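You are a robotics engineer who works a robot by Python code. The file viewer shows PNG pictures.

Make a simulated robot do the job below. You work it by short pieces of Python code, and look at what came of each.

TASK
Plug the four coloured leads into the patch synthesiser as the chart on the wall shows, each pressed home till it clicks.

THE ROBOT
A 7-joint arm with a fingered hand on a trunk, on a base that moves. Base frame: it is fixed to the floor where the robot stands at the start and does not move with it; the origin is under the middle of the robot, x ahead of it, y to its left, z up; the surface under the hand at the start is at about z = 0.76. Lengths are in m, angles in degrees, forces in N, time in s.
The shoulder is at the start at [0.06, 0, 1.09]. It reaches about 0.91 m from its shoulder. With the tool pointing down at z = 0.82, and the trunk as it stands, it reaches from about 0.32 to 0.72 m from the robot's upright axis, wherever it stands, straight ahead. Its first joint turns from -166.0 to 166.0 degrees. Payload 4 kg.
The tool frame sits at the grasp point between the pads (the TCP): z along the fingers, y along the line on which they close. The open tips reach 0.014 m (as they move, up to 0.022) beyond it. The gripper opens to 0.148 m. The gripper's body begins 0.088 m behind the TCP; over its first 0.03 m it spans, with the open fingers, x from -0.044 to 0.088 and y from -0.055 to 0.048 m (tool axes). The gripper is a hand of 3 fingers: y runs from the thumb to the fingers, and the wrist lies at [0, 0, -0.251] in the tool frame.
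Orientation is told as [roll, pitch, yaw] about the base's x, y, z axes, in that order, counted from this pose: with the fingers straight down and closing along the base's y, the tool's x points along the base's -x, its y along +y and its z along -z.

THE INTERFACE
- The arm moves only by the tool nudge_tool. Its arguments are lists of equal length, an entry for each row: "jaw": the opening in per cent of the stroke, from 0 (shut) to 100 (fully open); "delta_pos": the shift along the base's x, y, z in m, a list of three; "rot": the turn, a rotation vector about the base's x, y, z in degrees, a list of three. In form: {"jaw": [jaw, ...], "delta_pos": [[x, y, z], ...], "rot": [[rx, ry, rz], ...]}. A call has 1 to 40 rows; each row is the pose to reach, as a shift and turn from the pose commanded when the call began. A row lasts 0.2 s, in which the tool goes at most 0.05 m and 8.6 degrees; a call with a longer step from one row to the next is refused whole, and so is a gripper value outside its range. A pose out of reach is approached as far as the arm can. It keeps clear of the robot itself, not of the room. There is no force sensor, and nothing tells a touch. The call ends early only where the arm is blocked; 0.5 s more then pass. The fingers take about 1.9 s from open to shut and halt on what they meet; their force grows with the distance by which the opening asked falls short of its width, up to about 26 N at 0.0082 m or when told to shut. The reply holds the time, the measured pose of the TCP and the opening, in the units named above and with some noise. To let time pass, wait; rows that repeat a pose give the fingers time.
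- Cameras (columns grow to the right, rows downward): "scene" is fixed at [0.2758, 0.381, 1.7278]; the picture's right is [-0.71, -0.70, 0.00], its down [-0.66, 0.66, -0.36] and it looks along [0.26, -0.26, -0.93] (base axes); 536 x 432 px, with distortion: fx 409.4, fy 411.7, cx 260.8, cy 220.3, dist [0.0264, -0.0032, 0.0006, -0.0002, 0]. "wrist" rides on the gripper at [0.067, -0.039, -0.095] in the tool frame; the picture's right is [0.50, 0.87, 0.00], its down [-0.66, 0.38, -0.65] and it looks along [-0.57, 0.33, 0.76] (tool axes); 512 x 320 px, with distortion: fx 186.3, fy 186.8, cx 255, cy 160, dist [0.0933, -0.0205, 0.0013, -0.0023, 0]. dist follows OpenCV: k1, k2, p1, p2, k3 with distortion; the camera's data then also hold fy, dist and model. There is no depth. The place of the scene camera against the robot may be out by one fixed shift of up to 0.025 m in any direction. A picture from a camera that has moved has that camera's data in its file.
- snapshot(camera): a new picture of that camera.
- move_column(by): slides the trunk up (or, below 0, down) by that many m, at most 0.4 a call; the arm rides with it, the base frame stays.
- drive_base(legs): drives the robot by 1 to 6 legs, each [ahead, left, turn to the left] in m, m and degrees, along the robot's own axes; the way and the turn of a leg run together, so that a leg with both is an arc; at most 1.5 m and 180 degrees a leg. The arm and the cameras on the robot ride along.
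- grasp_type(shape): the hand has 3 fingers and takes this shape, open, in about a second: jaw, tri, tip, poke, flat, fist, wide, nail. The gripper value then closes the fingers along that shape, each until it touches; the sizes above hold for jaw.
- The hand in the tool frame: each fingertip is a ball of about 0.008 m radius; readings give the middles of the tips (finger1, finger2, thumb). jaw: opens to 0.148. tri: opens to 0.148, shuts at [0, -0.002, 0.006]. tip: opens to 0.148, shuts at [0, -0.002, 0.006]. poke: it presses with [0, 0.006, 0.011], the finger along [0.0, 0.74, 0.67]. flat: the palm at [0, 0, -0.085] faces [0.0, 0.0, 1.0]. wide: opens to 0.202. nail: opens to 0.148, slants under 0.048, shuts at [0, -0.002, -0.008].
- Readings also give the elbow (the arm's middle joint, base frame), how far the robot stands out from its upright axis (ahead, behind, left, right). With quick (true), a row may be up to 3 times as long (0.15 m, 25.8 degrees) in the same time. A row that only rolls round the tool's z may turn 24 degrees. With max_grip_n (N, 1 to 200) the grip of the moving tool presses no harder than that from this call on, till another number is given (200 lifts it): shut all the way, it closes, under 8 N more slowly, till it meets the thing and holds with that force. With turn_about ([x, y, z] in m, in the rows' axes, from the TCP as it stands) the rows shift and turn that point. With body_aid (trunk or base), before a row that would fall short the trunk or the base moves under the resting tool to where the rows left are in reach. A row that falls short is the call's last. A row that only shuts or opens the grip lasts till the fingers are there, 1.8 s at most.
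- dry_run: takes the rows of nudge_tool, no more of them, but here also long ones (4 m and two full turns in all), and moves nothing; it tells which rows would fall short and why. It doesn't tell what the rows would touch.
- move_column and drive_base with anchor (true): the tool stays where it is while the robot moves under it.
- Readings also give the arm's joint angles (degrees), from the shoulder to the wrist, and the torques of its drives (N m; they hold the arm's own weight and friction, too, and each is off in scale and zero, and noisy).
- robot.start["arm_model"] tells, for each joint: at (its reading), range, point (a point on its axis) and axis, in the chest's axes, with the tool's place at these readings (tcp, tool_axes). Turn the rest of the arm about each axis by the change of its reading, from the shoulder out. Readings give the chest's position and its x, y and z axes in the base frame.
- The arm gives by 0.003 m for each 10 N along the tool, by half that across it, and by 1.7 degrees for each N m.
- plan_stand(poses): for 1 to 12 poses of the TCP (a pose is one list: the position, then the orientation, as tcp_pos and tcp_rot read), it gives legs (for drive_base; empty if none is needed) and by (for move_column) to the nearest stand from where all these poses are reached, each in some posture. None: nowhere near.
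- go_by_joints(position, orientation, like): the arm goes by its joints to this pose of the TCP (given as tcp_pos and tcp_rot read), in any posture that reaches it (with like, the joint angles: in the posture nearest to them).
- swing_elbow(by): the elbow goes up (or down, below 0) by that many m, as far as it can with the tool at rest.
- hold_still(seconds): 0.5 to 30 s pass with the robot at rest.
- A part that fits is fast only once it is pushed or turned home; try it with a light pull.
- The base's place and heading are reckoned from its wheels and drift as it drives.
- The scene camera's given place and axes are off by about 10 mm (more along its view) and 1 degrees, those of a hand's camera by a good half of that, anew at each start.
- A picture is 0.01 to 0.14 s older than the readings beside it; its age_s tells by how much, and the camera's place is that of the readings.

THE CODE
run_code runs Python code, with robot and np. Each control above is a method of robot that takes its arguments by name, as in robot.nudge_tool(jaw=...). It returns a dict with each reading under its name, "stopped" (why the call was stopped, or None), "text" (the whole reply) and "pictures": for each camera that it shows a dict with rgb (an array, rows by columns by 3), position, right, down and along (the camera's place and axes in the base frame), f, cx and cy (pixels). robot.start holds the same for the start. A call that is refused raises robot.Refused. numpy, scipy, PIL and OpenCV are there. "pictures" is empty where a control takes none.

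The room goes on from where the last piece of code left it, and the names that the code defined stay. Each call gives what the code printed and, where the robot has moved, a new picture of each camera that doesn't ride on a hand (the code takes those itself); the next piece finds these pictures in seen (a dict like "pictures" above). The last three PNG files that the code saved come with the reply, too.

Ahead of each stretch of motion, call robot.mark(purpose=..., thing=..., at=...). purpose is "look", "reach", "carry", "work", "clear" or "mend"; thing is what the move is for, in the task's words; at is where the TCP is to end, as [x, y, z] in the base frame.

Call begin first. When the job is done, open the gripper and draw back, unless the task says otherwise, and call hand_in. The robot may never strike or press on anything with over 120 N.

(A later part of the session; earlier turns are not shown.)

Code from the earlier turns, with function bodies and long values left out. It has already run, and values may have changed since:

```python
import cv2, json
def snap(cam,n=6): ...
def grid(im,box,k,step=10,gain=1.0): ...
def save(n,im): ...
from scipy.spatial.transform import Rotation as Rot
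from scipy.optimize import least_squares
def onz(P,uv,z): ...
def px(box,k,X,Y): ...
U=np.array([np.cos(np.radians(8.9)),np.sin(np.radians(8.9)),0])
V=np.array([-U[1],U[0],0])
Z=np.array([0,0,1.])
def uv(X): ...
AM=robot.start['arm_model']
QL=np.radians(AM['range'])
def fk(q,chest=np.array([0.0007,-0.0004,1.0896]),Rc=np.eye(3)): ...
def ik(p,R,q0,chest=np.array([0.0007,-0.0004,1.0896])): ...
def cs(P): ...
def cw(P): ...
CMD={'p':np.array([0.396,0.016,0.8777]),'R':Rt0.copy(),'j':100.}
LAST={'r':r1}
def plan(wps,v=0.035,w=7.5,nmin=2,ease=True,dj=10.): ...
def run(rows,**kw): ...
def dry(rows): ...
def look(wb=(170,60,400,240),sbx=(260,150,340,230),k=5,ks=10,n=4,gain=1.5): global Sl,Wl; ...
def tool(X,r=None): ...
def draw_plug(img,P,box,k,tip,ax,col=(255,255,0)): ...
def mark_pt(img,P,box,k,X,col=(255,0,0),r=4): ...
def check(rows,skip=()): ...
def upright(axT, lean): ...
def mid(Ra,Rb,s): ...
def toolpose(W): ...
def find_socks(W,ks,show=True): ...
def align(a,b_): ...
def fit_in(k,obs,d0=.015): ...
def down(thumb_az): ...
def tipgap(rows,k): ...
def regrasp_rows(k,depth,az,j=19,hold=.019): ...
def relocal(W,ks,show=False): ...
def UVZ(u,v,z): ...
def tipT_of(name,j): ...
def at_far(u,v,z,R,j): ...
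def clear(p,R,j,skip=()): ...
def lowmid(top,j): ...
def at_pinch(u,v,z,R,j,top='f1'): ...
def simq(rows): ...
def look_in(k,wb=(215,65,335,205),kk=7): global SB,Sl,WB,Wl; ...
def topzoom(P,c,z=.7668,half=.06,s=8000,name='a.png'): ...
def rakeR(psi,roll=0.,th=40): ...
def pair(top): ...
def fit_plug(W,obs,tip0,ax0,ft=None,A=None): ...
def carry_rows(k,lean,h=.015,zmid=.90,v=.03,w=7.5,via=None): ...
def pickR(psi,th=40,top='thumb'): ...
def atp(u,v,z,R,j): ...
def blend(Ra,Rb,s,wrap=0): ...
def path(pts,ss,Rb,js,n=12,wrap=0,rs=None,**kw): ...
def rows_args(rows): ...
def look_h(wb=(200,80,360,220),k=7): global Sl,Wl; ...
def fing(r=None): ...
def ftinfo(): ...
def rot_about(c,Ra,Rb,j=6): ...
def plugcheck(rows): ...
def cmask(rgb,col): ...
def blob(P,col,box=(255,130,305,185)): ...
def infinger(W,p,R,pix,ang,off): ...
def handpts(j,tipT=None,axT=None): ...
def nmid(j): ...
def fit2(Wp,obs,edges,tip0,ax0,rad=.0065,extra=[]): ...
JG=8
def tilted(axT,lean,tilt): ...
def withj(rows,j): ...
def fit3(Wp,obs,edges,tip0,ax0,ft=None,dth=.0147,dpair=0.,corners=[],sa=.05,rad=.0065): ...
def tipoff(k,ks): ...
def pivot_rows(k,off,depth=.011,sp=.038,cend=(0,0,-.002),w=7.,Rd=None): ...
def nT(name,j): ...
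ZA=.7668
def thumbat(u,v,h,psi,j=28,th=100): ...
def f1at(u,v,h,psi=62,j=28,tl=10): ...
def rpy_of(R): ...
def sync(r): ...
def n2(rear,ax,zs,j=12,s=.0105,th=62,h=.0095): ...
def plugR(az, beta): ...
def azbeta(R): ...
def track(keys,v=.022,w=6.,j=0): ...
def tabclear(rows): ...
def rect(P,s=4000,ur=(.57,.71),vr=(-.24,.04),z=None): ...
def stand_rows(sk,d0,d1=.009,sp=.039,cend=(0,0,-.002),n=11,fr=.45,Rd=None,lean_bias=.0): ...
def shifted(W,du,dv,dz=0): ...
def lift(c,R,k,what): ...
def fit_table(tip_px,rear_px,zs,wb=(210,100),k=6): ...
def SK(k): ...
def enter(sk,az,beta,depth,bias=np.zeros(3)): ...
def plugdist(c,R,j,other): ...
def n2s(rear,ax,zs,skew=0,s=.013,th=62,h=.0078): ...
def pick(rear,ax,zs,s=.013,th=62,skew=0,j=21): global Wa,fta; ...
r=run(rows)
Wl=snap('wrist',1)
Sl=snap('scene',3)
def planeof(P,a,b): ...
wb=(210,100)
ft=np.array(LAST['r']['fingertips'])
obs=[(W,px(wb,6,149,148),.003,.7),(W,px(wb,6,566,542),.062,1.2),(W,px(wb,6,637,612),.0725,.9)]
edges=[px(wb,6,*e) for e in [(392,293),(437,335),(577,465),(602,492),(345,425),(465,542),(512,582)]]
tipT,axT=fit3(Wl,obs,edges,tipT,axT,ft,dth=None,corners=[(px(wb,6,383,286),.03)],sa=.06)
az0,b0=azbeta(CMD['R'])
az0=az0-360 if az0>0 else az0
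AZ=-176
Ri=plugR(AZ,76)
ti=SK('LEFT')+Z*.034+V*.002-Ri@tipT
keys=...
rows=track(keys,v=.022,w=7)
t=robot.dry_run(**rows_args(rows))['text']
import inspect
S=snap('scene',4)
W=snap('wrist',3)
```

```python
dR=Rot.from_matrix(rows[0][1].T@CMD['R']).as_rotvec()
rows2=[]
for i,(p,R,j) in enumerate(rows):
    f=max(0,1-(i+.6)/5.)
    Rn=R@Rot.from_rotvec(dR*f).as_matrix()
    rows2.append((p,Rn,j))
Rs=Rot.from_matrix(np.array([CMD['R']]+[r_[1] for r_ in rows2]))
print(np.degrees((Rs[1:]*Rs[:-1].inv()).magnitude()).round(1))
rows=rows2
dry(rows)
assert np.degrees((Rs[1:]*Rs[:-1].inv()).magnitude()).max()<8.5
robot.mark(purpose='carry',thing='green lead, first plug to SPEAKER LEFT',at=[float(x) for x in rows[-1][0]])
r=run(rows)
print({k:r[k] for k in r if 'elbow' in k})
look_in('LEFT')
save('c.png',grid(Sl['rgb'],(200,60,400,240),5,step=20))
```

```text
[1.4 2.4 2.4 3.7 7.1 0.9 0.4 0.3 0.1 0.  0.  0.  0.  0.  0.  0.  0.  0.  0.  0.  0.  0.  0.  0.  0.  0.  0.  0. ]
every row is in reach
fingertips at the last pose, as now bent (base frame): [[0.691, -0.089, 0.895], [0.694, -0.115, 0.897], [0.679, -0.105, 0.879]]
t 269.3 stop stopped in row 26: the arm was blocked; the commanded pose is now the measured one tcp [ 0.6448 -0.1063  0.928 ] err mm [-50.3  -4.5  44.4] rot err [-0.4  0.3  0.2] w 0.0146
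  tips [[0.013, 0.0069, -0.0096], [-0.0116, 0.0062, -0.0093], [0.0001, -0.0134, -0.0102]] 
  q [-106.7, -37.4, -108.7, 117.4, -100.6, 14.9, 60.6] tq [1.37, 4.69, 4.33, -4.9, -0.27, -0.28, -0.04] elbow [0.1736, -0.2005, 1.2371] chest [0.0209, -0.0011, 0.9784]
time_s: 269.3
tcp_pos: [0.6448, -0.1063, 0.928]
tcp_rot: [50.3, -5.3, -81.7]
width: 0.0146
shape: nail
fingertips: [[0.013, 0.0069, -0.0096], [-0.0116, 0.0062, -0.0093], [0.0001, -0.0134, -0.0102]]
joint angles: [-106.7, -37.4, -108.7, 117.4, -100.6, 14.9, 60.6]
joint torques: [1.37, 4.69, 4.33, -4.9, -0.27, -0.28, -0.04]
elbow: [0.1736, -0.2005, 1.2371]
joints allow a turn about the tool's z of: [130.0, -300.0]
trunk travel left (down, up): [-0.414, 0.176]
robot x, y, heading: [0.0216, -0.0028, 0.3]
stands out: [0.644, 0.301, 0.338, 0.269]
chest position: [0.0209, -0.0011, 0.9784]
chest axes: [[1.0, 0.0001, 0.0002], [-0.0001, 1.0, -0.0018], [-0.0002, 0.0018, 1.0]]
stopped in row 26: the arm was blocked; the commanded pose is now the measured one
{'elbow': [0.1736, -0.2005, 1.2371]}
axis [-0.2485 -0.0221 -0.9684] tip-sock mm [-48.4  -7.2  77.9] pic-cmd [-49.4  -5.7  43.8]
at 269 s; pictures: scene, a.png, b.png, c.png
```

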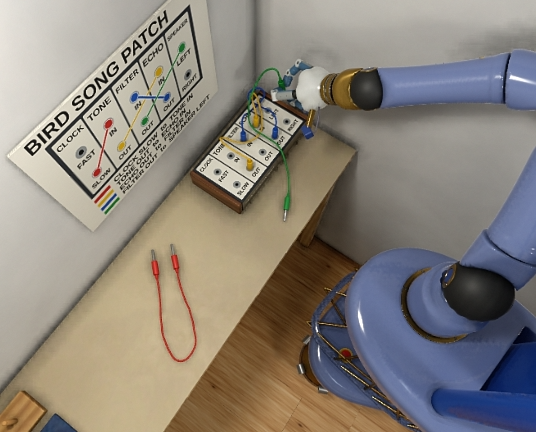

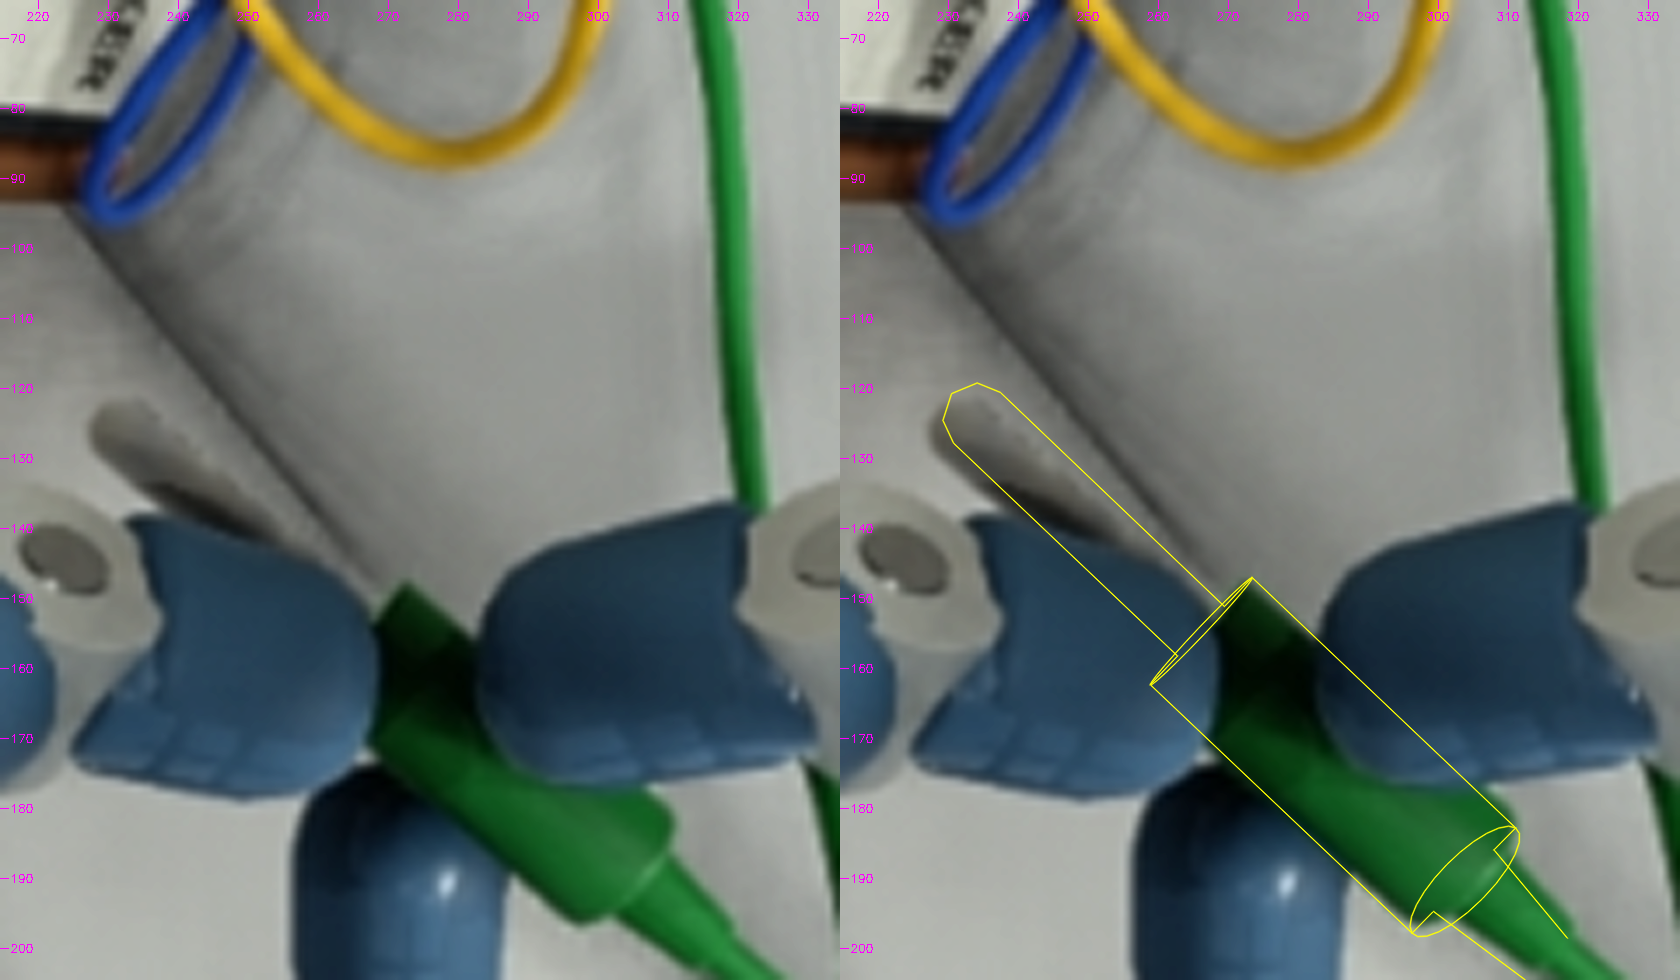

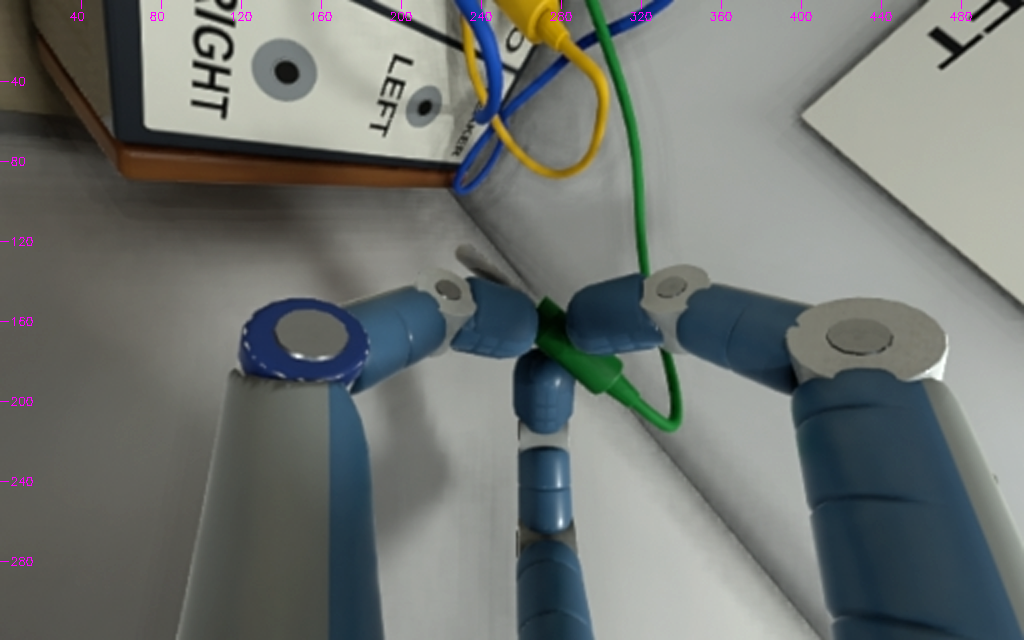

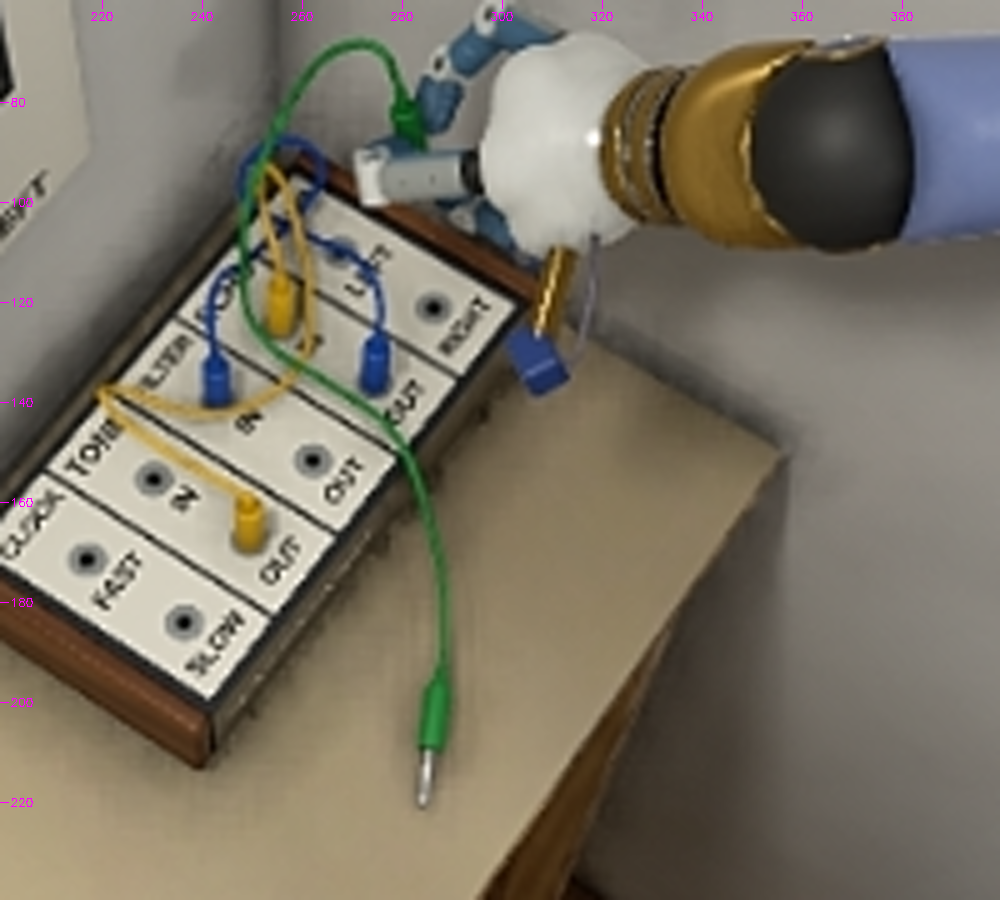

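```python
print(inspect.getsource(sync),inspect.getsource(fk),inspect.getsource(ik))
sync()
r=LAST['r'];print(uv(np.array(r['elbow'])),uv(CMD['p']))
print(AM)
Sc_=cs(Sl)
print('free plug rear',uv(onz(Sc_,np.array([287.,196.]),ZA)[0]),'tip',uv(onz(Sc_,np.array([284.3,221.]),.7635)[0]))
```

```text
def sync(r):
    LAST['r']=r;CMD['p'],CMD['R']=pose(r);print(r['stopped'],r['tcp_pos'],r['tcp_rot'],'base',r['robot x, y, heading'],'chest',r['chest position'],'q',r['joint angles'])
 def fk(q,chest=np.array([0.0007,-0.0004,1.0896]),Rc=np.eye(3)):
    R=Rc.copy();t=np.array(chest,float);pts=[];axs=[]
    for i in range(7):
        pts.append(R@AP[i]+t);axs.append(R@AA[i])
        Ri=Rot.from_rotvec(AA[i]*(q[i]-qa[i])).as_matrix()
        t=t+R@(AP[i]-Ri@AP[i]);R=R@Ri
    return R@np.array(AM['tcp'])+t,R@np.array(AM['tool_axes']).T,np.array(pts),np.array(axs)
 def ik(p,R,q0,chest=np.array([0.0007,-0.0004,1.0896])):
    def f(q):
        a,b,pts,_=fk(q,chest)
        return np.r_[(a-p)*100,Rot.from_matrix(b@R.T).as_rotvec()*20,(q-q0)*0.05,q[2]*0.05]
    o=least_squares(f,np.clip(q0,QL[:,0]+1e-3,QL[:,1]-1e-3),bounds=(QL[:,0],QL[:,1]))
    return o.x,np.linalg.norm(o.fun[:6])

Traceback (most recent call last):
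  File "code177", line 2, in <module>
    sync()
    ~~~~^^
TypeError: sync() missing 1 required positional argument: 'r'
at 269 s; pictures: none, as the robot has not moved
```

```python
sync(LAST['r']);CMD['j']=0
r=LAST['r'];print(uv(np.array(r['elbow'])),uv(CMD['p']))
Sc_=cs(Sl)
print('free plug rear',uv(onz(Sc_,np.array([287.,196.]),ZA)[0]),'tip',uv(onz(Sc_,np.array([284.3,221.]),.7635)[0]))
q=np.radians(r['joint angles']);ch=np.array(r['chest position'])
p,R,pts,axs=fk(q,ch);print(p,uv(pts).round(3));print(np.degrees(QL).round().T)
def ik_el(p,R,q0,ch,ez=None,ev=None):
    def f(q):
        a,b,pts,_=fk(q,ch)
        return np.r_[(a-p)*100,Rot.from_matrix(b@R.T).as_rotvec()*20,(q-q0)*0.02,((pts[3][2]-ez) if ez is not None else (uv(pts[3])[1]-ev))*10]
    o=least_squares(f,np.clip(q0,QL[:,0]+1e-3,QL[:,1]-1e-3),bounds=(QL[:,0],QL[:,1]))
    return o.x,np.linalg.norm(o.fun[:6])
qq=q.copy()
for ev in np.arange(-.22,.12,.03):
    qq,e=ik_el(CMD['p'],CMD['R'],qq,ch,ev=ev);print(round(ev,2),np.degrees(qq).round(),uv(fk(qq,ch)[2][3]).round(3),round(e,3))
```

```text
stopped in row 26: the arm was blocked; the commanded pose is now the measured one [0.6448, -0.1063, 0.928] [50.3, -5.3, -81.7] base [0.0216, -0.0028, 0.3] chest [0.0209, -0.0011, 0.9784] q [-106.7, -37.4, -108.7, 117.4, -100.6, 14.9, 60.6]
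[ 0.1405 -0.2249  1.2371] [ 0.6206 -0.2048  0.928 ]
free plug rear [ 0.4934 -0.0522  0.7668] tip [0.4623 0.006  0.7635]
[ 0.646  -0.1065  0.9276] [[ 0.08  -0.014  0.817]
 [ 0.08  -0.014  0.979]
 [ 0.088 -0.075  1.059]
 [ 0.143 -0.221  1.239]
 [ 0.247 -0.225  1.206]
 [ 0.429 -0.189  1.087]
 [ 0.483 -0.193  1.043]]
[[-164.  -84. -147.    2. -164. -115. -172.]
 [ 164.  118.  147.  147.  164.  115.  172.]]
-0.22 [-106.  -37. -109.  118. -101.   15.   61.] [ 0.142 -0.22   1.24 ] 0.0
-0.19 [-111.  -31. -117.  118. -105.    8.   69.] [ 0.151 -0.19   1.259] 0.0
-0.16 [-118.  -26. -127.  118. -142.    2.  109.] [ 0.162 -0.16   1.273] 0.001
-0.13 [-120.  -25. -129.  118. -164.    2.  133.] [ 0.164 -0.155  1.275] 0.064
-0.1 [-120.  -24. -130.  118. -164.    2.  133.] [ 0.164 -0.153  1.276] 0.138
-0.07 [-121.  -24. -130.  118. -164.    1.  133.] [ 0.165 -0.151  1.276] 0.212
-0.04 [-122.  -24. -131.  118. -164.    1.  134.] [ 0.166 -0.149  1.277] 0.287
-0.01 [-122.  -23. -132.  117. -164.    1.  134.] [ 0.166 -0.147  1.278] 0.361
0.02 [-123.  -23. -132.  117. -164.    1.  134.] [ 0.167 -0.145  1.278] 0.435
0.05 [-123.  -23. -133.  117. -164.    1.  134.] [ 0.168 -0.143  1.279] 0.51
0.08 [-124.  -23. -133.  117. -164.    1.  135.] [ 0.169 -0.141  1.28 ] 0.585
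0.11 [-125.  -22. -134.  117. -164.    1.  135.] [ 0.169 -0.139  1.28 ] 0.659
at 269 s; pictures: none, as the robot has not moved
```

```python
sk=SK('LEFT');print(uv(sk))
def sols(p,R,ch,q0,evs):
    out=[]
    for ev in evs:
        best=[]
        for q5,q6,q7 in [(-130,30,90),(30,-30,-90),(-100,15,60),(50,-50,-100),(150,40,170),(150,40,-170)]:
            s=q0.copy();s[4:]=np.radians([q5,q6,q7]);qq,e=ik_el(p,R,s,ch,ev=ev)
            el=uv(fk(qq,ch)[2][3])
            if e<.02 and abs(el[1]-ev)<.005 and not any(np.abs(qq-b).max()<.05 for b in best): best.append(qq)
        print(' ev',round(ev,2),[np.degrees(b).round().astype(int).tolist() for b in best],round(el[2],3))
for dv,dz in [(0,0),(.07,0),(0,.1)]:
    c2=ch+V*dv+Z*dz
    print('dv,dz',dv,dz)
    print('entry');Ri=plugR(-176,76);sols(sk-Ri@tipT,Ri,c2,q,[-.22,-.19,-.16,-.12,-.08])
    print('upright');sols(sk+Z*.02,down(193),c2,q,[-.22,-.19,-.16,-.12,-.08])
```

```text
[ 0.6605 -0.2079  0.8149]
dv,dz 0 0
entry
 ev -0.22 [[-127, -43, -131, 110, -144, 13, 104], [-127, -43, -131, 110, 36, -13, -77]] 1.228
 ev -0.19 [[-134, -39, -142, 110, 9, -10, -44]] 1.228
 ev -0.16 [] 1.229
 ev -0.12 [] 1.229
 ev -0.08 [] 1.229
upright
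 ev -0.22 [[-144, -76, -96, 54, -75, 93, 4]] 1.023
 ev -0.19 [[-149, -63, -126, 54, -47, 81, -3]] 1.022
 ev -0.16 [[-156, -57, -146, 54, -29, 76, -9], [-156, -57, -146, 54, 151, -76, 170]] 1.022
 ev -0.12 [] 1.021
 ev -0.08 [] 1.021
dv,dz 0.07 0
entry
 ev -0.22 [[-113, -58, -116, 102, -107, 17, 49], [-113, -58, -116, 102, 73, -17, -131]] 1.145
 ev -0.19 [[-119, -50, -127, 102, -113, 9, 63], [-119, -50, -127, 102, 67, -9, -117]] 1.178
 ev -0.16 [[-125, -45, -137, 102, -164, 3, 120], [-126, -44, -138, 102, 6, -3, -50], [-127, -44, -140, 102, 164, 3, 153], [-125, -45, -137, 102, 11, -3, -55]] 1.199
 ev -0.12 [] 1.212
 ev -0.08 [] 1.212
upright
 ev -0.22 [] 1.029
 ev -0.19 [] 1.029
 ev -0.16 [] 1.029
 ev -0.12 [[-151, -67, -134, 39, -41, 85, -15], [-151, -67, -135, 39, 139, -85, 164]] 1.029
 ev -0.08 [] 1.03
dv,dz 0 0.1
entry
 ev -0.22 [[-138, -52, -147, 109, -2, -21, -39]] 1.262
 ev -0.19 [] 1.262
 ev -0.16 [] 1.261
 ev -0.12 [] 1.263
 ev -0.08 [] 1.261
upright
 ev -0.22 [[-145, -76, -115, 58, -65, 77, 4]] 1.108
 ev -0.19 [[-151, -68, -137, 58, -43, 68, -3]] 1.108
 ev -0.16 [] 1.108
 ev -0.12 [] 1.108
 ev -0.08 [] 1.108
at 269 s; pictures: none, as the robot has not moved
```

```python
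print(robot.start['joint angles'], np.array(axs).round(2))
def ik_near(p,R,like,ch,w=.05):
    like=np.radians(like)
    def f(q):
        a,b,pts,_=fk(q,ch)
        return np.r_[(a-p)*100,Rot.from_matrix(b@R.T).as_rotvec()*20,(q-like)*w]
    o=least_squares(f,np.clip(like,QL[:,0]+1e-3,QL[:,1]-1e-3),bounds=(QL[:,0],QL[:,1]));return o.x,np.linalg.norm(o.fun[:6])
def jpath(qa_,qb_,ch):
    for s in np.linspace(0,1,9):
        p,R,pts,_=fk(qa_+(qb_-qa_)*s,ch);H=handpts(0);X=uv(p+H[:,:3]@R.T)
        print('  ',uv(p).round(3),'el',uv(pts[3]).round(3),'z',uv(R[:,2]).round(2),'min v',(X[:,1]-H[:,3]).min().round(3),'max u',(X[:,0]+H[:,3]).max().round(3))
for like in [[20,15,0,117,-100,15,60],[0,15,-20,117,-100,15,60],[20,15,0,117,-20,-15,-20]]:
    qb,e=ik_near(CMD['p'],CMD['R'],like,ch);print(np.degrees(qb).round(),e);jpath(q,qb,ch)
print('lowering, min norm')
qq=q.copy()
for dz in np.arange(-.01,-.31,-.01):
    qq,e=ik_near(CMD['p'],CMD['R'],np.degrees(qq),ch+Z*dz)
    if round(dz*100)%3==0: print(round(dz,2),np.degrees(qq).round(),uv(fk(qq,ch+Z*dz)[2][3]).round(3))
```

```text
[-7.0, 1.6, -4.3, 121.8, 0.1, 56.7, -87.4] [[ 0.    0.   -1.  ]
 [-0.96 -0.29 -0.  ]
 [ 0.17 -0.58  0.79]
 [ 0.09  0.81  0.58]
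 [ 0.79  0.29 -0.54]
 [-0.61  0.35 -0.71]
 [ 0.77  0.05 -0.64]]
[ 22.  17.   5. 118. -79. -16.  57.] 0.00038262436939140036
   [ 0.622 -0.205  0.928] el [ 0.143 -0.221  1.239] z [ 0.77 -0.07 -0.64] min v -0.26 max u 0.628
   [ 0.611 -0.229  1.029] el [ 0.091 -0.191  1.267] z [ 0.86 -0.13 -0.5 ] min v -0.28 max u 0.615
   [ 0.595 -0.231  1.103] el [ 0.059 -0.147  1.289] z [ 0.9  -0.18 -0.4 ] min v -0.277 max u 0.599
   [ 0.589 -0.219  1.141] el [ 0.051 -0.099  1.305] z [ 0.91 -0.22 -0.35] min v -0.26 max u 0.592
   [ 0.594 -0.203  1.142] el [ 0.065 -0.058  1.314] z [ 0.9  -0.24 -0.36] min v -0.241 max u 0.598
   [ 0.607 -0.194  1.109] el [ 0.095 -0.032  1.316] z [ 0.88 -0.23 -0.42] min v -0.231 max u 0.61
   [ 0.618 -0.194  1.053] el [ 0.134 -0.027  1.313] z [ 0.84 -0.21 -0.5 ] min v -0.233 max u 0.622
   [ 0.623 -0.199  0.987] el [ 0.171 -0.044  1.303] z [ 0.8  -0.15 -0.58] min v -0.245 max u 0.628
   [ 0.621 -0.205  0.928] el [ 0.197 -0.08   1.289] z [ 0.77 -0.07 -0.64] min v -0.26 max u 0.626
[  5.  18. -14. 118. -79. -21.  60.] 0.00027306179141474164
   [ 0.622 -0.205  0.928] el [ 0.143 -0.221  1.239] z [ 0.77 -0.07 -0.64] min v -0.26 max u 0.628
   [ 0.612 -0.226  1.018] el [ 0.097 -0.191  1.266] z [ 0.85 -0.12 -0.52] min v -0.278 max u 0.617
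   [ 0.6   -0.23   1.085] el [ 0.068 -0.15   1.288] z [ 0.89 -0.16 -0.42] min v -0.277 max u 0.604
   [ 0.594 -0.22   1.123] el [ 0.06  -0.105  1.304] z [ 0.91 -0.19 -0.37] min v -0.264 max u 0.597
   [ 0.597 -0.206  1.129] el [ 0.071 -0.065  1.313] z [ 0.9  -0.2  -0.37] min v -0.247 max u 0.6
   [ 0.607 -0.196  1.105] el [ 0.098 -0.036  1.316] z [ 0.89 -0.2  -0.42] min v -0.237 max u 0.611
   [ 0.618 -0.194  1.056] el [ 0.135 -0.023  1.313] z [ 0.85 -0.18 -0.49] min v -0.236 max u 0.622
   [ 0.623 -0.198  0.994] el [ 0.175 -0.03   1.303] z [ 0.81 -0.14 -0.57] min v -0.246 max u 0.627
   [ 0.621 -0.205  0.928] el [ 0.209 -0.056  1.289] z [ 0.77 -0.07 -0.64] min v -0.26 max u 0.626
[ 30.  18.  14. 118. -78. -13.  55.] 0.0023475616123211944
   [ 0.622 -0.205  0.928] el [ 0.143 -0.221  1.239] z [ 0.77 -0.07 -0.64] min v -0.26 max u 0.628
   [ 0.61  -0.23   1.034] el [ 0.088 -0.19   1.267] z [ 0.86 -0.14 -0.49] min v -0.281 max u 0.614
   [ 0.593 -0.232  1.111] el [ 0.055 -0.144  1.29 ] z [ 0.9  -0.2  -0.39] min v -0.277 max u 0.597
   [ 0.587 -0.218  1.149] el [ 0.047 -0.095  1.306] z [ 0.91 -0.23 -0.34] min v -0.257 max u 0.59
   [ 0.593 -0.201  1.146] el [ 0.064 -0.054  1.314] z [ 0.9  -0.25 -0.35] min v -0.237 max u 0.597
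   [ 0.607 -0.193  1.108] el [ 0.097 -0.03   1.316] z [ 0.87 -0.25 -0.42] min v -0.228 max u 0.611
   [ 0.619 -0.194  1.048] el [ 0.136 -0.029  1.312] z [ 0.83 -0.22 -0.51] min v -0.232 max u 0.623
   [ 0.623 -0.2    0.982] el [ 0.171 -0.051  1.303] z [ 0.79 -0.16 -0.59] min v -0.245 max u 0.628
   [ 0.621 -0.205  0.928] el [ 0.191 -0.092  1.289] z [ 0.77 -0.07 -0.64] min v -0.26 max u 0.626
lowering, min norm
-0.03 [-103.  -37. -103.  116.  -85.   17.   45.] [ 0.129 -0.218  1.214]
-0.06 [-99. -39. -95. 113. -76.  23.  36.] [ 0.118 -0.227  1.179]
-0.09 [-97. -40. -90. 110. -70.  29.  30.] [ 0.111 -0.232  1.146]
-0.12 [-96. -41. -85. 107. -66.  34.  25.] [ 0.107 -0.234  1.114]
-0.15 [-96. -42. -81. 103. -63.  39.  22.] [ 0.106 -0.235  1.084]
-0.18 [-97. -42. -79.  99. -60.  43.  19.] [ 0.107 -0.233  1.055]
-0.21 [-98. -41. -76.  94. -58.  48.  16.] [ 0.111 -0.23   1.027]
-0.24 [-99. -41. -75.  89. -56.  52.  13.] [ 0.117 -0.226  1.   ]
-0.27 [-102.  -40.  -74.   83.  -54.   57.   11.] [ 0.124 -0.22   0.974]
-0.3 [-105.  -39.  -74.   76.  -52.   62.    8.] [ 0.135 -0.212  0.948]
at 269 s; pictures: none, as the robot has not moved
```

```python
freeR=U*.4934-V*.0522+Z*.7668
H0=handpts(0)
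def evalpath(qa_,qb_,ch,n=13):
    P=[];mv=[];el=[];dd=[];zmin=[]
    for s in np.linspace(0,1,n):
        p,R,pts,_=fk(qa_+(qb_-qa_)*s,ch);X=uv(p+H0[:,:3]@R.T);P.append(p);mv.append((X[:,1]-H0[:,3]).min());el.append(uv(pts[3])[1])
        dd.append(np.linalg.norm(p+R@(tipT-axT*.10)-freeR))
    P=np.array(P);d=P[-1]-P[0];d/=np.linalg.norm(d);dev=np.linalg.norm(np.cross(P-P[0],d),axis=1).max()
    return dev,min(mv[1:]),min(el[1:]),max(dd),dd[0],P[:,2].max()
res_=[]
for u_ in (.46,.49,.52,.55):
  for v_ in (-.08,-.12,-.16):
    for z_ in (.96,1.0):
      for az_,b_ in ((-176,76),(-185,68)):
        R2=plugR(az_,b_);p2=U*u_+V*v_+Z*z_
        for like in ([-10,5,-25,125,-60,15,40],):
            qb,e=ik_near(p2,R2,like,ch)
            if e<.01: res_.append((u_,v_,z_,az_,b_,np.degrees(qb).round(),np.round(evalpath(q,qb,ch),3)))
for r_ in sorted(res_,key=lambda a:a[6][3])[:24]: print(*r_)
```

```text
0.46 -0.16 0.96 -176 76 [-43. -25. -58. 145. -64.   1.  31.] [ 0.031 -0.26  -0.219  0.311  0.306  0.978]
0.49 -0.16 0.96 -176 76 [-49. -18. -63. 141. -71.  -2.  41.] [ 0.038 -0.259 -0.216  0.319  0.306  0.984]
0.46 -0.16 1.0 -176 76 [-45. -33. -53. 141. -51.  14.  19.] [ 0.022 -0.261 -0.222  0.323  0.306  1.002]
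0.52 -0.16 0.96 -185 68 [-65. -11. -71. 132. -39.  11.  24.] [ 0.038 -0.26  -0.213  0.324  0.306  0.984]
0.49 -0.16 1.0 -176 76 [-52. -28. -59. 137. -51.  12.  21.] [ 0.023 -0.26  -0.22   0.326  0.306  1.002]
0.52 -0.16 1.0 -176 76 [-61. -24. -67. 133. -52.  10.  23.] [ 0.021 -0.259 -0.218  0.328  0.306  1.002]
0.46 -0.12 1.0 -176 76 [-37. -29. -41. 144. -50.  12.  26.] [ 0.039 -0.257 -0.22   0.329  0.306  1.014]
0.46 -0.16 0.96 -185 68 [-38. -20. -47. 141. -44.  13.  25.] [ 0.051 -0.262 -0.217  0.33   0.306  0.996]
0.49 -0.16 0.96 -185 68 [-47. -15. -55. 136. -40.  12.  23.] [ 0.051 -0.261 -0.215  0.332  0.306  0.997]
0.49 -0.12 1.0 -176 76 [-43. -23. -45. 140. -50.   9.  28.] [ 0.042 -0.257 -0.218  0.335  0.306  1.017]
0.55 -0.12 1.0 -176 76 [-65. -15. -66. 131. -48.   7.  28.] [ 0.034 -0.256 -0.214  0.336  0.306  1.011]
0.52 -0.12 1.0 -176 76 [-51. -18. -53. 135. -49.   7.  28.] [ 0.041 -0.257 -0.216  0.338  0.306  1.017]
0.46 -0.12 0.96 -185 68 [-28. -18. -30. 143. -45.  13.  34.] [ 0.074 -0.259 -0.216  0.342  0.306  1.019]
0.46 -0.08 1.0 -176 76 [-29. -27. -27. 146. -51.  11.  35.] [ 0.06  -0.254 -0.219  0.343  0.306  1.034]
0.46 -0.16 1.0 -185 68 [-38. -25. -43. 136. -38.  23.  20.] [ 0.048 -0.267 -0.219  0.347  0.306  1.017]
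0.49 -0.12 0.96 -185 68 [-31. -12. -34. 138. -40.  11.  31.] [ 0.081 -0.259 -0.214  0.352  0.306  1.026]
0.49 -0.08 1.0 -176 76 [-31. -20. -29. 142. -50.   8.  36.] [ 0.067 -0.255 -0.217  0.353  0.306  1.041]
0.49 -0.16 1.0 -185 68 [-43. -19. -48. 132. -34.  20.  18.] [ 0.05  -0.267 -0.216  0.353  0.306  1.02 ]
0.46 -0.08 0.96 -185 68 [-21. -18. -16. 144. -48.  15.  46.] [ 0.094 -0.255 -0.216  0.354  0.306  1.039]
0.46 -0.12 1.0 -185 68 [-32. -23. -31. 138. -38.  23.  27.] [ 0.063 -0.261 -0.218  0.354  0.306  1.032]
0.52 -0.16 1.0 -185 68 [-52. -13. -57. 127. -29.  19.  14.] [ 0.049 -0.267 -0.214  0.355  0.306  1.02 ]
0.49 -0.12 0.96 -176 76 [-19. -12. -29. 144. -67.  -8.  47.] [ 0.089 -0.259 -0.214  0.357  0.306  1.036]
0.52 -0.12 0.96 -185 68 [-35.  -6. -38. 134. -29.  10.  22.] [ 0.087 -0.26  -0.211  0.36   0.306  1.033]
0.46 -0.08 1.0 -185 68 [-28. -22. -20. 139. -40.  24.  36.] [ 0.079 -0.257 -0.217  0.361  0.306  1.048]
at 269 s; pictures: none, as the robot has not moved
```

```python
def minnorm(rows,q0,ch,sub=3,verbose=True):
    qq=q0.copy();p0_,R0_=fk(qq,ch)[:2];out=[]
    for p,R,j in rows:
        for s in np.linspace(0,1,sub+1)[1:]:
            qq,e=ik_near(p0_+(p-p0_)*s,mid(R0_,R,s),np.degrees(qq),ch,w=.02)
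        p0_,R0_=p,R;out.append((qq.copy(),uv(fk(qq,ch)[2][3])))
    if verbose:
        for a,b in out[::3]+out[-1:]: print('  ',np.degrees(a).round(),b.round(3))
    return out
pM=U*.48-V*.15+Z*.995;RM=plugR(-176,76)
rows=plan([(U*.56-V*.183+Z*.97,RM,0),(pM,RM,0)],v=.025)
check(rows);plugcheck(rows);dry(rows)
o=minnorm(rows,q,ch);qq=o[-1][0]
print('swing')
z0=fk(qq,ch)[2][3][2]
for ev in np.arange(uv(fk(qq,ch)[2][3])[1]+.02,.06,.025):
    qq,e=ik_el(pM,RM,qq,ch,ev=ev);print(round(ev,2),np.degrees(qq).round(),uv(fk(qq,ch)[2][3]).round(3),round(e,3))
```

```text
rows 9 {'table': (148, 0, 15), 'back': (128, 0, 1), 'right': (21, 0, 9), 'box': (96, 0, 15), 'FIN': (116, 0, 1), 'TOUT': (136, 0, 21), 'EOUT': (68, 0, 13), 'EIN': (90, 0, 0)}
plug clearance [54, 60, 71, 84, 99, 116, 133, 149, 156]
every row is in reach
fingertips at the last pose, as now bent (base frame): [[0.493, -0.061, 1.004], [0.496, -0.086, 1.006], [0.481, -0.077, 0.99]]
   [-105.  -36. -107.  119.  -99.   14.   60.] [ 0.135 -0.214  1.246]
   [-86. -28. -91. 127. -84.  11.  50.] [ 0.081 -0.177  1.275]
   [-66. -35. -67. 136. -78.  19.  44.] [ 0.01  -0.183  1.264]
   [-60. -39. -60. 140. -76.  23.  44.] [-0.019 -0.186  1.253]
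swing
-0.17 [-56. -35. -59. 140. -72.  19.  40.] [-0.018 -0.166  1.265] 0.0
-0.14 [-51. -31. -56. 140. -63.  14.  33.] [-0.014 -0.141  1.278] 0.0
-0.12 [-46. -27. -53. 140. -47.   9.  18.] [-0.009 -0.116  1.289] 0.0
-0.09 [-38. -23. -49. 140. -15.   7. -12.] [-0.002 -0.092  1.298] 0.0
-0.07 [-29. -20. -42. 140.  28.   7. -53.] [ 0.006 -0.067  1.305] 0.0
-0.04 [-16. -17. -32. 140.  53.  11. -78.] [ 0.016 -0.041  1.31 ] 0.0
-0.02 [  1. -14. -18. 140.  66.  15. -90.] [ 0.028 -0.016  1.313] 0.0
0.01 [ 21. -14.   0. 140.  74.  20. -95.] [0.042 0.009 1.314] 0.0
0.03 [ 43. -15.  19. 140.  78.  25. -99.] [0.057 0.034 1.313] 0.0
0.06 [  61.  -17.   34.  140.   82.   31. -101.] [0.075 0.059 1.309] 0.0
at 269 s; pictures: scene
```

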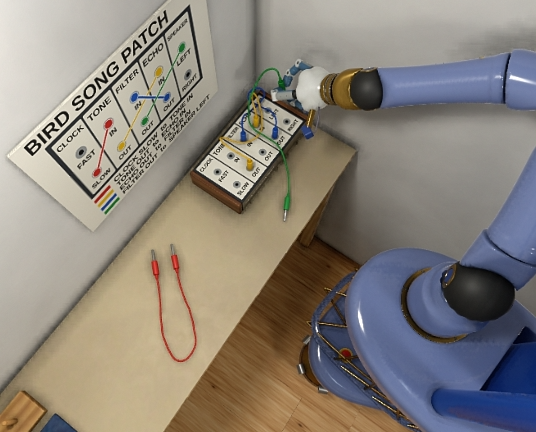

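```python
robot.mark(purpose='mend',thing='green lead: bring the elbow away from the right wall',at=[float(x) for x in pM])
r=run(rows,max_grip_n=5)
print(uv(np.array(r['elbow'])))
if not r['stopped']:
    dz=1.322-r['elbow'][2]
    r=robot.swing_elbow(by=float(dz));LAST['r']=r;print(r['text']);print(uv(np.array(r['elbow'])))
look_in('LEFT');save('c.png',grid(Sl['rgb'],(200,60,400,240),5,step=20))
```

```text
t 271.6 stop None tcp [ 0.4984 -0.0752  0.9953] err mm [ 1.  -1.3  0.3] rot err [ 0.1 -0.  -0. ] w 0.0148
  tips [[0.013, 0.0069, -0.0096], [-0.0113, 0.0074, -0.0088], [0.0001, -0.0134, -0.0102]] 
  q [-58.7, -37.0, -59.6, 139.6, -74.7, 20.5, 42.7] tq [-0.04, 4.52, 3.41, -5.41, -0.33, -0.71, -0.04] elbow [0.0084, -0.1786, 1.2609] chest [0.0199, -0.0025, 0.9779]
[-0.0193 -0.1777  1.2609]
time_s: 273.9
tcp_pos: [0.4985, -0.075, 0.9948]
tcp_rot: [50.6, -4.8, -82.0]
width: 0.0142
shape: nail
fingertips: [[0.0131, 0.006, -0.0079], [-0.0113, 0.0074, -0.0088], [0.0001, -0.0142, -0.0094]]
joint angles: [-30.2, -19.5, -43.2, 139.7, 26.8, 7.1, -52.8]
joint torques: [-0.37, -1.48, 1.09, -6.1, -0.01, -0.7, -0.03]
elbow: [0.015, -0.0669, 1.3053]
trunk travel left (down, up): [-0.414, 0.176]
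robot x, y, heading: [0.0216, -0.003, 0.3]
stands out: [0.497, 0.301, 0.335, 0.267]
chest position: [0.0198, -0.0025, 0.9779]
chest axes: [[1.0, -0.0003, 0.0], [0.0003, 1.0, 0.0001], [0.0, -0.0001, 1.0]]
[ 0.0045 -0.0684  1.3053]
axis [-0.2415 -0.015  -0.9703] tip-sock mm [-196.5   26.5  143.3] pic-cmd [-0.1 -0.1 -2.2]
at 274 s; pictures: scene, a.png, b.png, c.png
```

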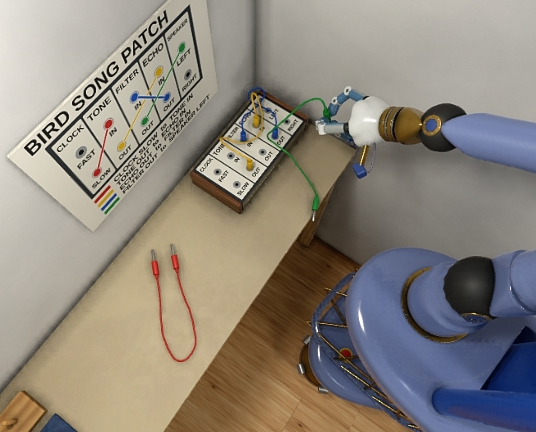

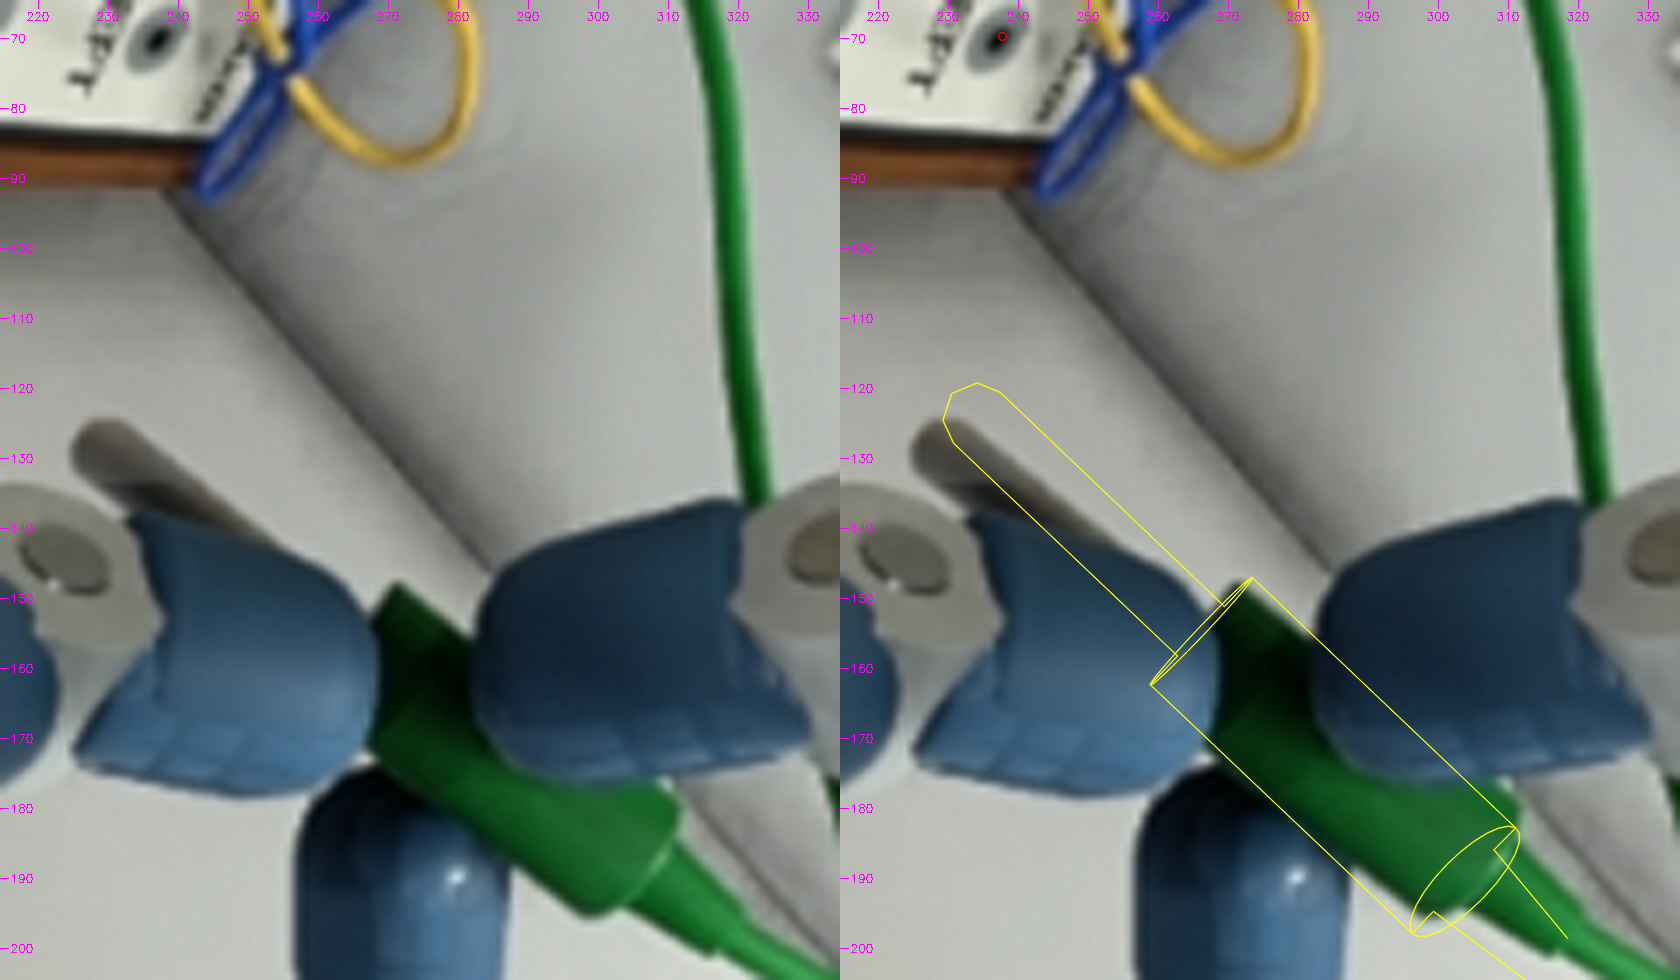

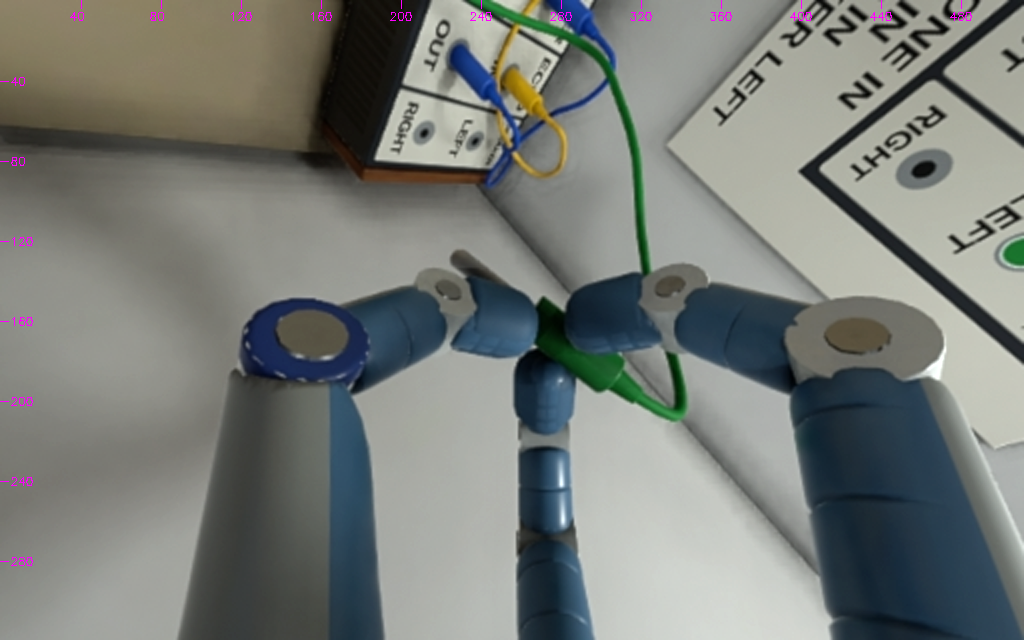

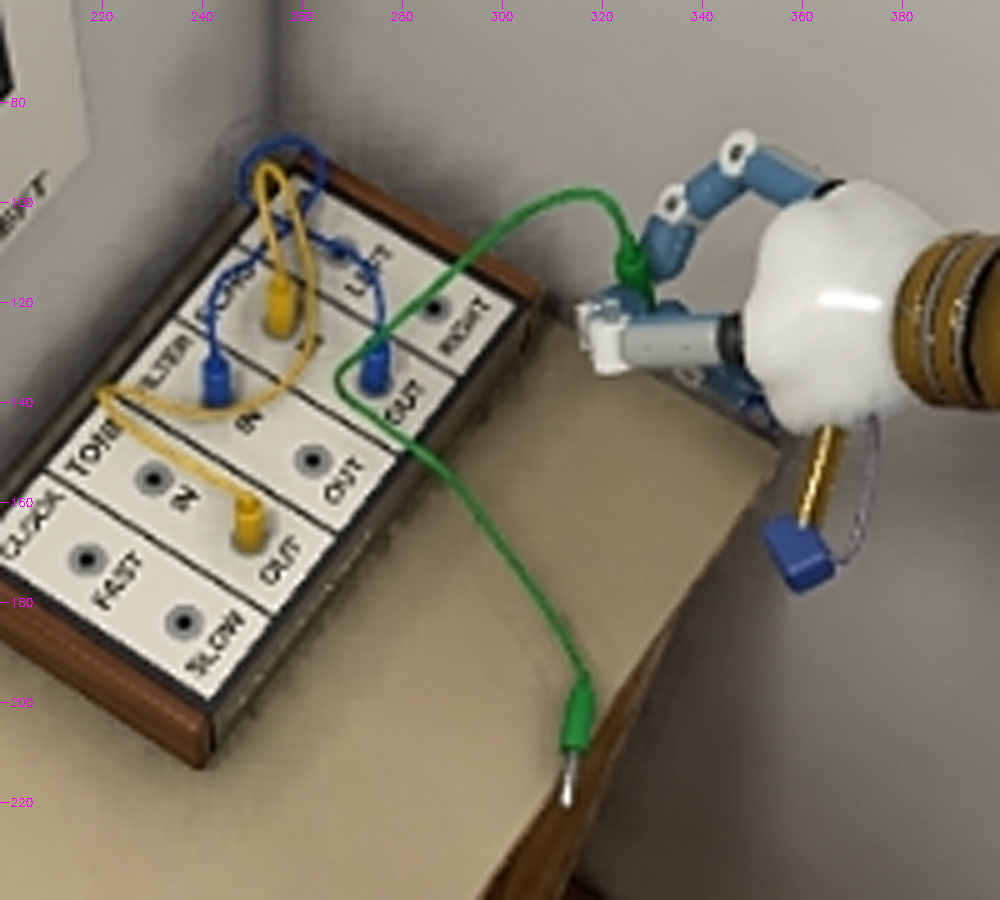

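```python
r=LAST['r'];q=np.radians(r['joint angles']);ch=np.array(r['chest position'])
Sc_=cs(Sl)
print('free plug rear',uv(onz(Sc_,np.array([316.5,196.]),ZA)[0]),'tip',uv(onz(Sc_,np.array([313,221.]),.7635)[0]))
Ri=plugR(-176,76);ti=SK('LEFT')+Z*.034-Ri@tipT
rows=plan([(U*.56-V*.187+Z*.972,Ri,0),(U*.634-V*.206+Z*.925,Ri,0),(ti,Ri,0)],v=.022)
o=minnorm(rows,q,ch)
print('variant: right first')
rowsb=plan([(U*.51-V*.20+Z*.985,Ri,0),(U*.57-V*.205+Z*.965,Ri,0),(U*.634-V*.206+Z*.925,Ri,0),(ti,Ri,0)],v=.022)
o=minnorm(rowsb,q,ch)
print('variant: turn right first')
R3=plugR(-190,72)
rowsc=plan([(U*.51-V*.19+Z*.985,R3,0),(U*.57-V*.2+Z*.965,R3,0),(U*.634-V*.206+Z*.925,Ri,0),(ti,Ri,0)],v=.022)
o=minnorm(rowsc,q,ch)
```

```text
free plug rear [ 0.4329 -0.095   0.7668] tip [ 0.4046 -0.0348  0.7635]
   [-33. -18. -46. 138.  27.   7. -53.] [ 0.014 -0.073  1.305]
   [-71. -15. -83. 130.  31.   4. -59.] [ 0.071 -0.108  1.304]
   [-106.  -20. -117.  122.   29.    1.  -59.] [ 0.128 -0.138  1.29 ]
   [-125.  -28. -133.  114.   29.   -3.  -60.] [ 0.182 -0.165  1.264]
   [-132.  -35. -138.  109.   28.   -6.  -62.] [ 0.217 -0.183  1.237]
   [-132.  -35. -138.  109.   28.   -6.  -62.] [ 0.217 -0.183  1.237]
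variant: right first
   [-33. -19. -47. 139.  27.   7. -54.] [ 0.009 -0.075  1.304]
   [-61. -18. -77. 131.  29.   7. -61.] [ 0.046 -0.114  1.3  ]
   [ -96.  -19. -109.  124.   28.    3.  -60.] [ 0.108 -0.138  1.292]
   [-121.  -25. -129.  116.   28.   -2.  -59.] [ 0.165 -0.158  1.273]
   [-131.  -34. -138.  110.   28.   -5.  -61.] [ 0.211 -0.179  1.243]
   [-132.  -35. -138.  109.   28.   -6.  -61.] [ 0.217 -0.183  1.237]
variant: turn right first
   [-27. -17. -40. 138.  27.   7. -51.] [ 0.016 -0.06   1.308]
   [ -5.  -3. -19. 130.  18.   7. -28.] [ 0.093 -0.028  1.316]
   [ 22.   9.   8. 122.  61.   5. -73.] [ 0.155 -0.054  1.306]
   [  33.   22.   20.  114.  106.   10. -130.] [ 0.202 -0.11   1.279]
   [  24.   29.   11.  109.  120.   12. -142.] [ 0.245 -0.115  1.256]
   [  24.   29.   11.  109.  120.   12. -142.] [ 0.245 -0.115  1.256]
at 274 s; pictures: none, as the robot has not moved
```

```python
try:
    r=robot.swing_elbow(by=0.03);LAST['r']=r;print(r['text']);print(uv(np.array(r['elbow'])))
except robot.Refused as e: print(e)
q=np.radians(LAST['r']['joint angles'])
o=minnorm(rows,q,ch);print();o=minnorm(rowsc,q,ch)
```

```text
time_s: 275.0
tcp_pos: [0.4984, -0.075, 0.9948]
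tcp_rot: [50.6, -4.8, -82.0]
width: 0.0143
shape: nail
fingertips: [[0.0118, 0.0056, -0.0089], [-0.0131, 0.0065, -0.0087], [0.0, -0.0135, -0.0098]]
joint angles: [-17.7, -16.5, -33.3, 139.6, 53.5, 10.5, -78.1]
joint torques: [-0.43, -2.95, 0.49, -6.11, 0.04, -0.28, -0.02]
elbow: [0.0246, -0.0413, 1.3112]
out of reach, approached as far as the arm can: row 1
trunk travel left (down, up): [-0.414, 0.176]
robot x, y, heading: [0.0216, -0.003, 0.3]
stands out: [0.496, 0.301, 0.335, 0.267]
chest position: [0.0198, -0.0025, 0.9776]
chest axes: [[1.0, -0.0003, 0.0001], [0.0003, 1.0, 0.0001], [-0.0001, -0.0001, 1.0]]
[ 0.0179 -0.0446  1.3112]
   [-20. -15. -35. 138.  55.  10. -80.] [ 0.024 -0.047  1.311]
   [ -32.   -1.  -52.  130.   82.   18. -104.] [ 0.104 -0.035  1.315]
   [ -27.   15.  -51.  122.   96.   28. -111.] [ 0.191 -0.008  1.297]
   [ -22.   28.  -47.  114.  105.   33. -113.] [ 0.26  -0.     1.264]
   [ -19.   36.  -45.  109.  112.   35. -116.] [0.3   0.    1.234]
   [ -19.   36.  -45.  109.  112.   35. -116.] [0.3   0.    1.234]

   [-14. -15. -30. 138.  51.  10. -74.] [ 0.025 -0.038  1.312]
   [ 12.  -3.  -3. 130.  26.   7. -35.] [ 0.095 -0.023  1.316]
   [ 35.   9.  23. 122.  39.   3. -52.] [ 0.151 -0.065  1.305]
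   [ 56.  28.  48. 114.  31.  -3. -63.] [ 0.18  -0.164  1.265]
   [ 48.  35.  43. 109.  31.  -6. -64.] [ 0.217 -0.184  1.237]
   [ 48.  35.  43. 109.  31.  -6. -64.] [ 0.217 -0.184  1.237]
at 275 s; pictures: scene
```

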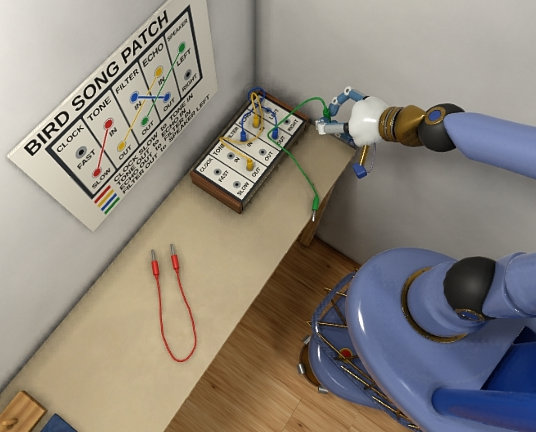

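```python
robot.mark(purpose='carry',thing='green lead, first plug to SPEAKER LEFT',at=[float(x) for x in ti])
print(len(rows));n1_=7
r=run(rows[:n1_]);print(uv(np.array(r['elbow'])))
if not r['stopped'] and r['joint angles'][1]>5 and uv(np.array(r['elbow']))[1]>-.12:
    r=run(rows[n1_:]);print(uv(np.array(r['elbow'])))
look_in('LEFT');save('c.png',grid(Sl['rgb'],(200,60,400,240),5,step=20))
```

```text
13
t 277.1 stop None tcp [ 0.6162 -0.103   0.9541] err mm [ 0.8 -0.5 -1.5] rot err [ 0. -0. -0.] w 0.0144
  tips [[0.0113, 0.0067, -0.0094], [-0.0131, 0.0065, -0.0087], [0.0, -0.0135, -0.0098]] 
  q [-32.7, 17.9, -58.4, 121.7, 97.1, 31.8, -110.4] tq [-0.46, -8.28, -2.69, -5.66, 0.5, 0.12, -0.06] elbow [0.1987, 0.0363, 1.2936] chest [0.0197, -0.0024, 0.9776]
[0.2019 0.0051 1.2936]
t 278.8 stop None tcp [ 0.697  -0.1043  0.8823] err mm [ 1.6 -0.6 -1.3] rot err [ 0.1 -0.   0.1] w 0.0145
  tips [[0.0133, 0.0066, -0.009], [-0.0117, 0.0059, -0.0087], [0.0, -0.0135, -0.0098]] 
  q [-23.4, 39.4, -50.8, 109.2, 112.6, 39.4, -113.3] tq [0.12, -13.59, -4.41, -5.24, 0.6, 0.24, -0.1] elbow [0.302, 0.0631, 1.2224] chest [0.0199, -0.0023, 0.9775]
[0.3081 0.0156 1.2224]
axis [-0.2412 -0.0124 -0.9704] tip-sock mm [ 2.5 -3.6 33.4] pic-cmd [ 0.9 -0.5 -0.6]
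at 279 s; pictures: scene, a.png, b.png, c.png
```

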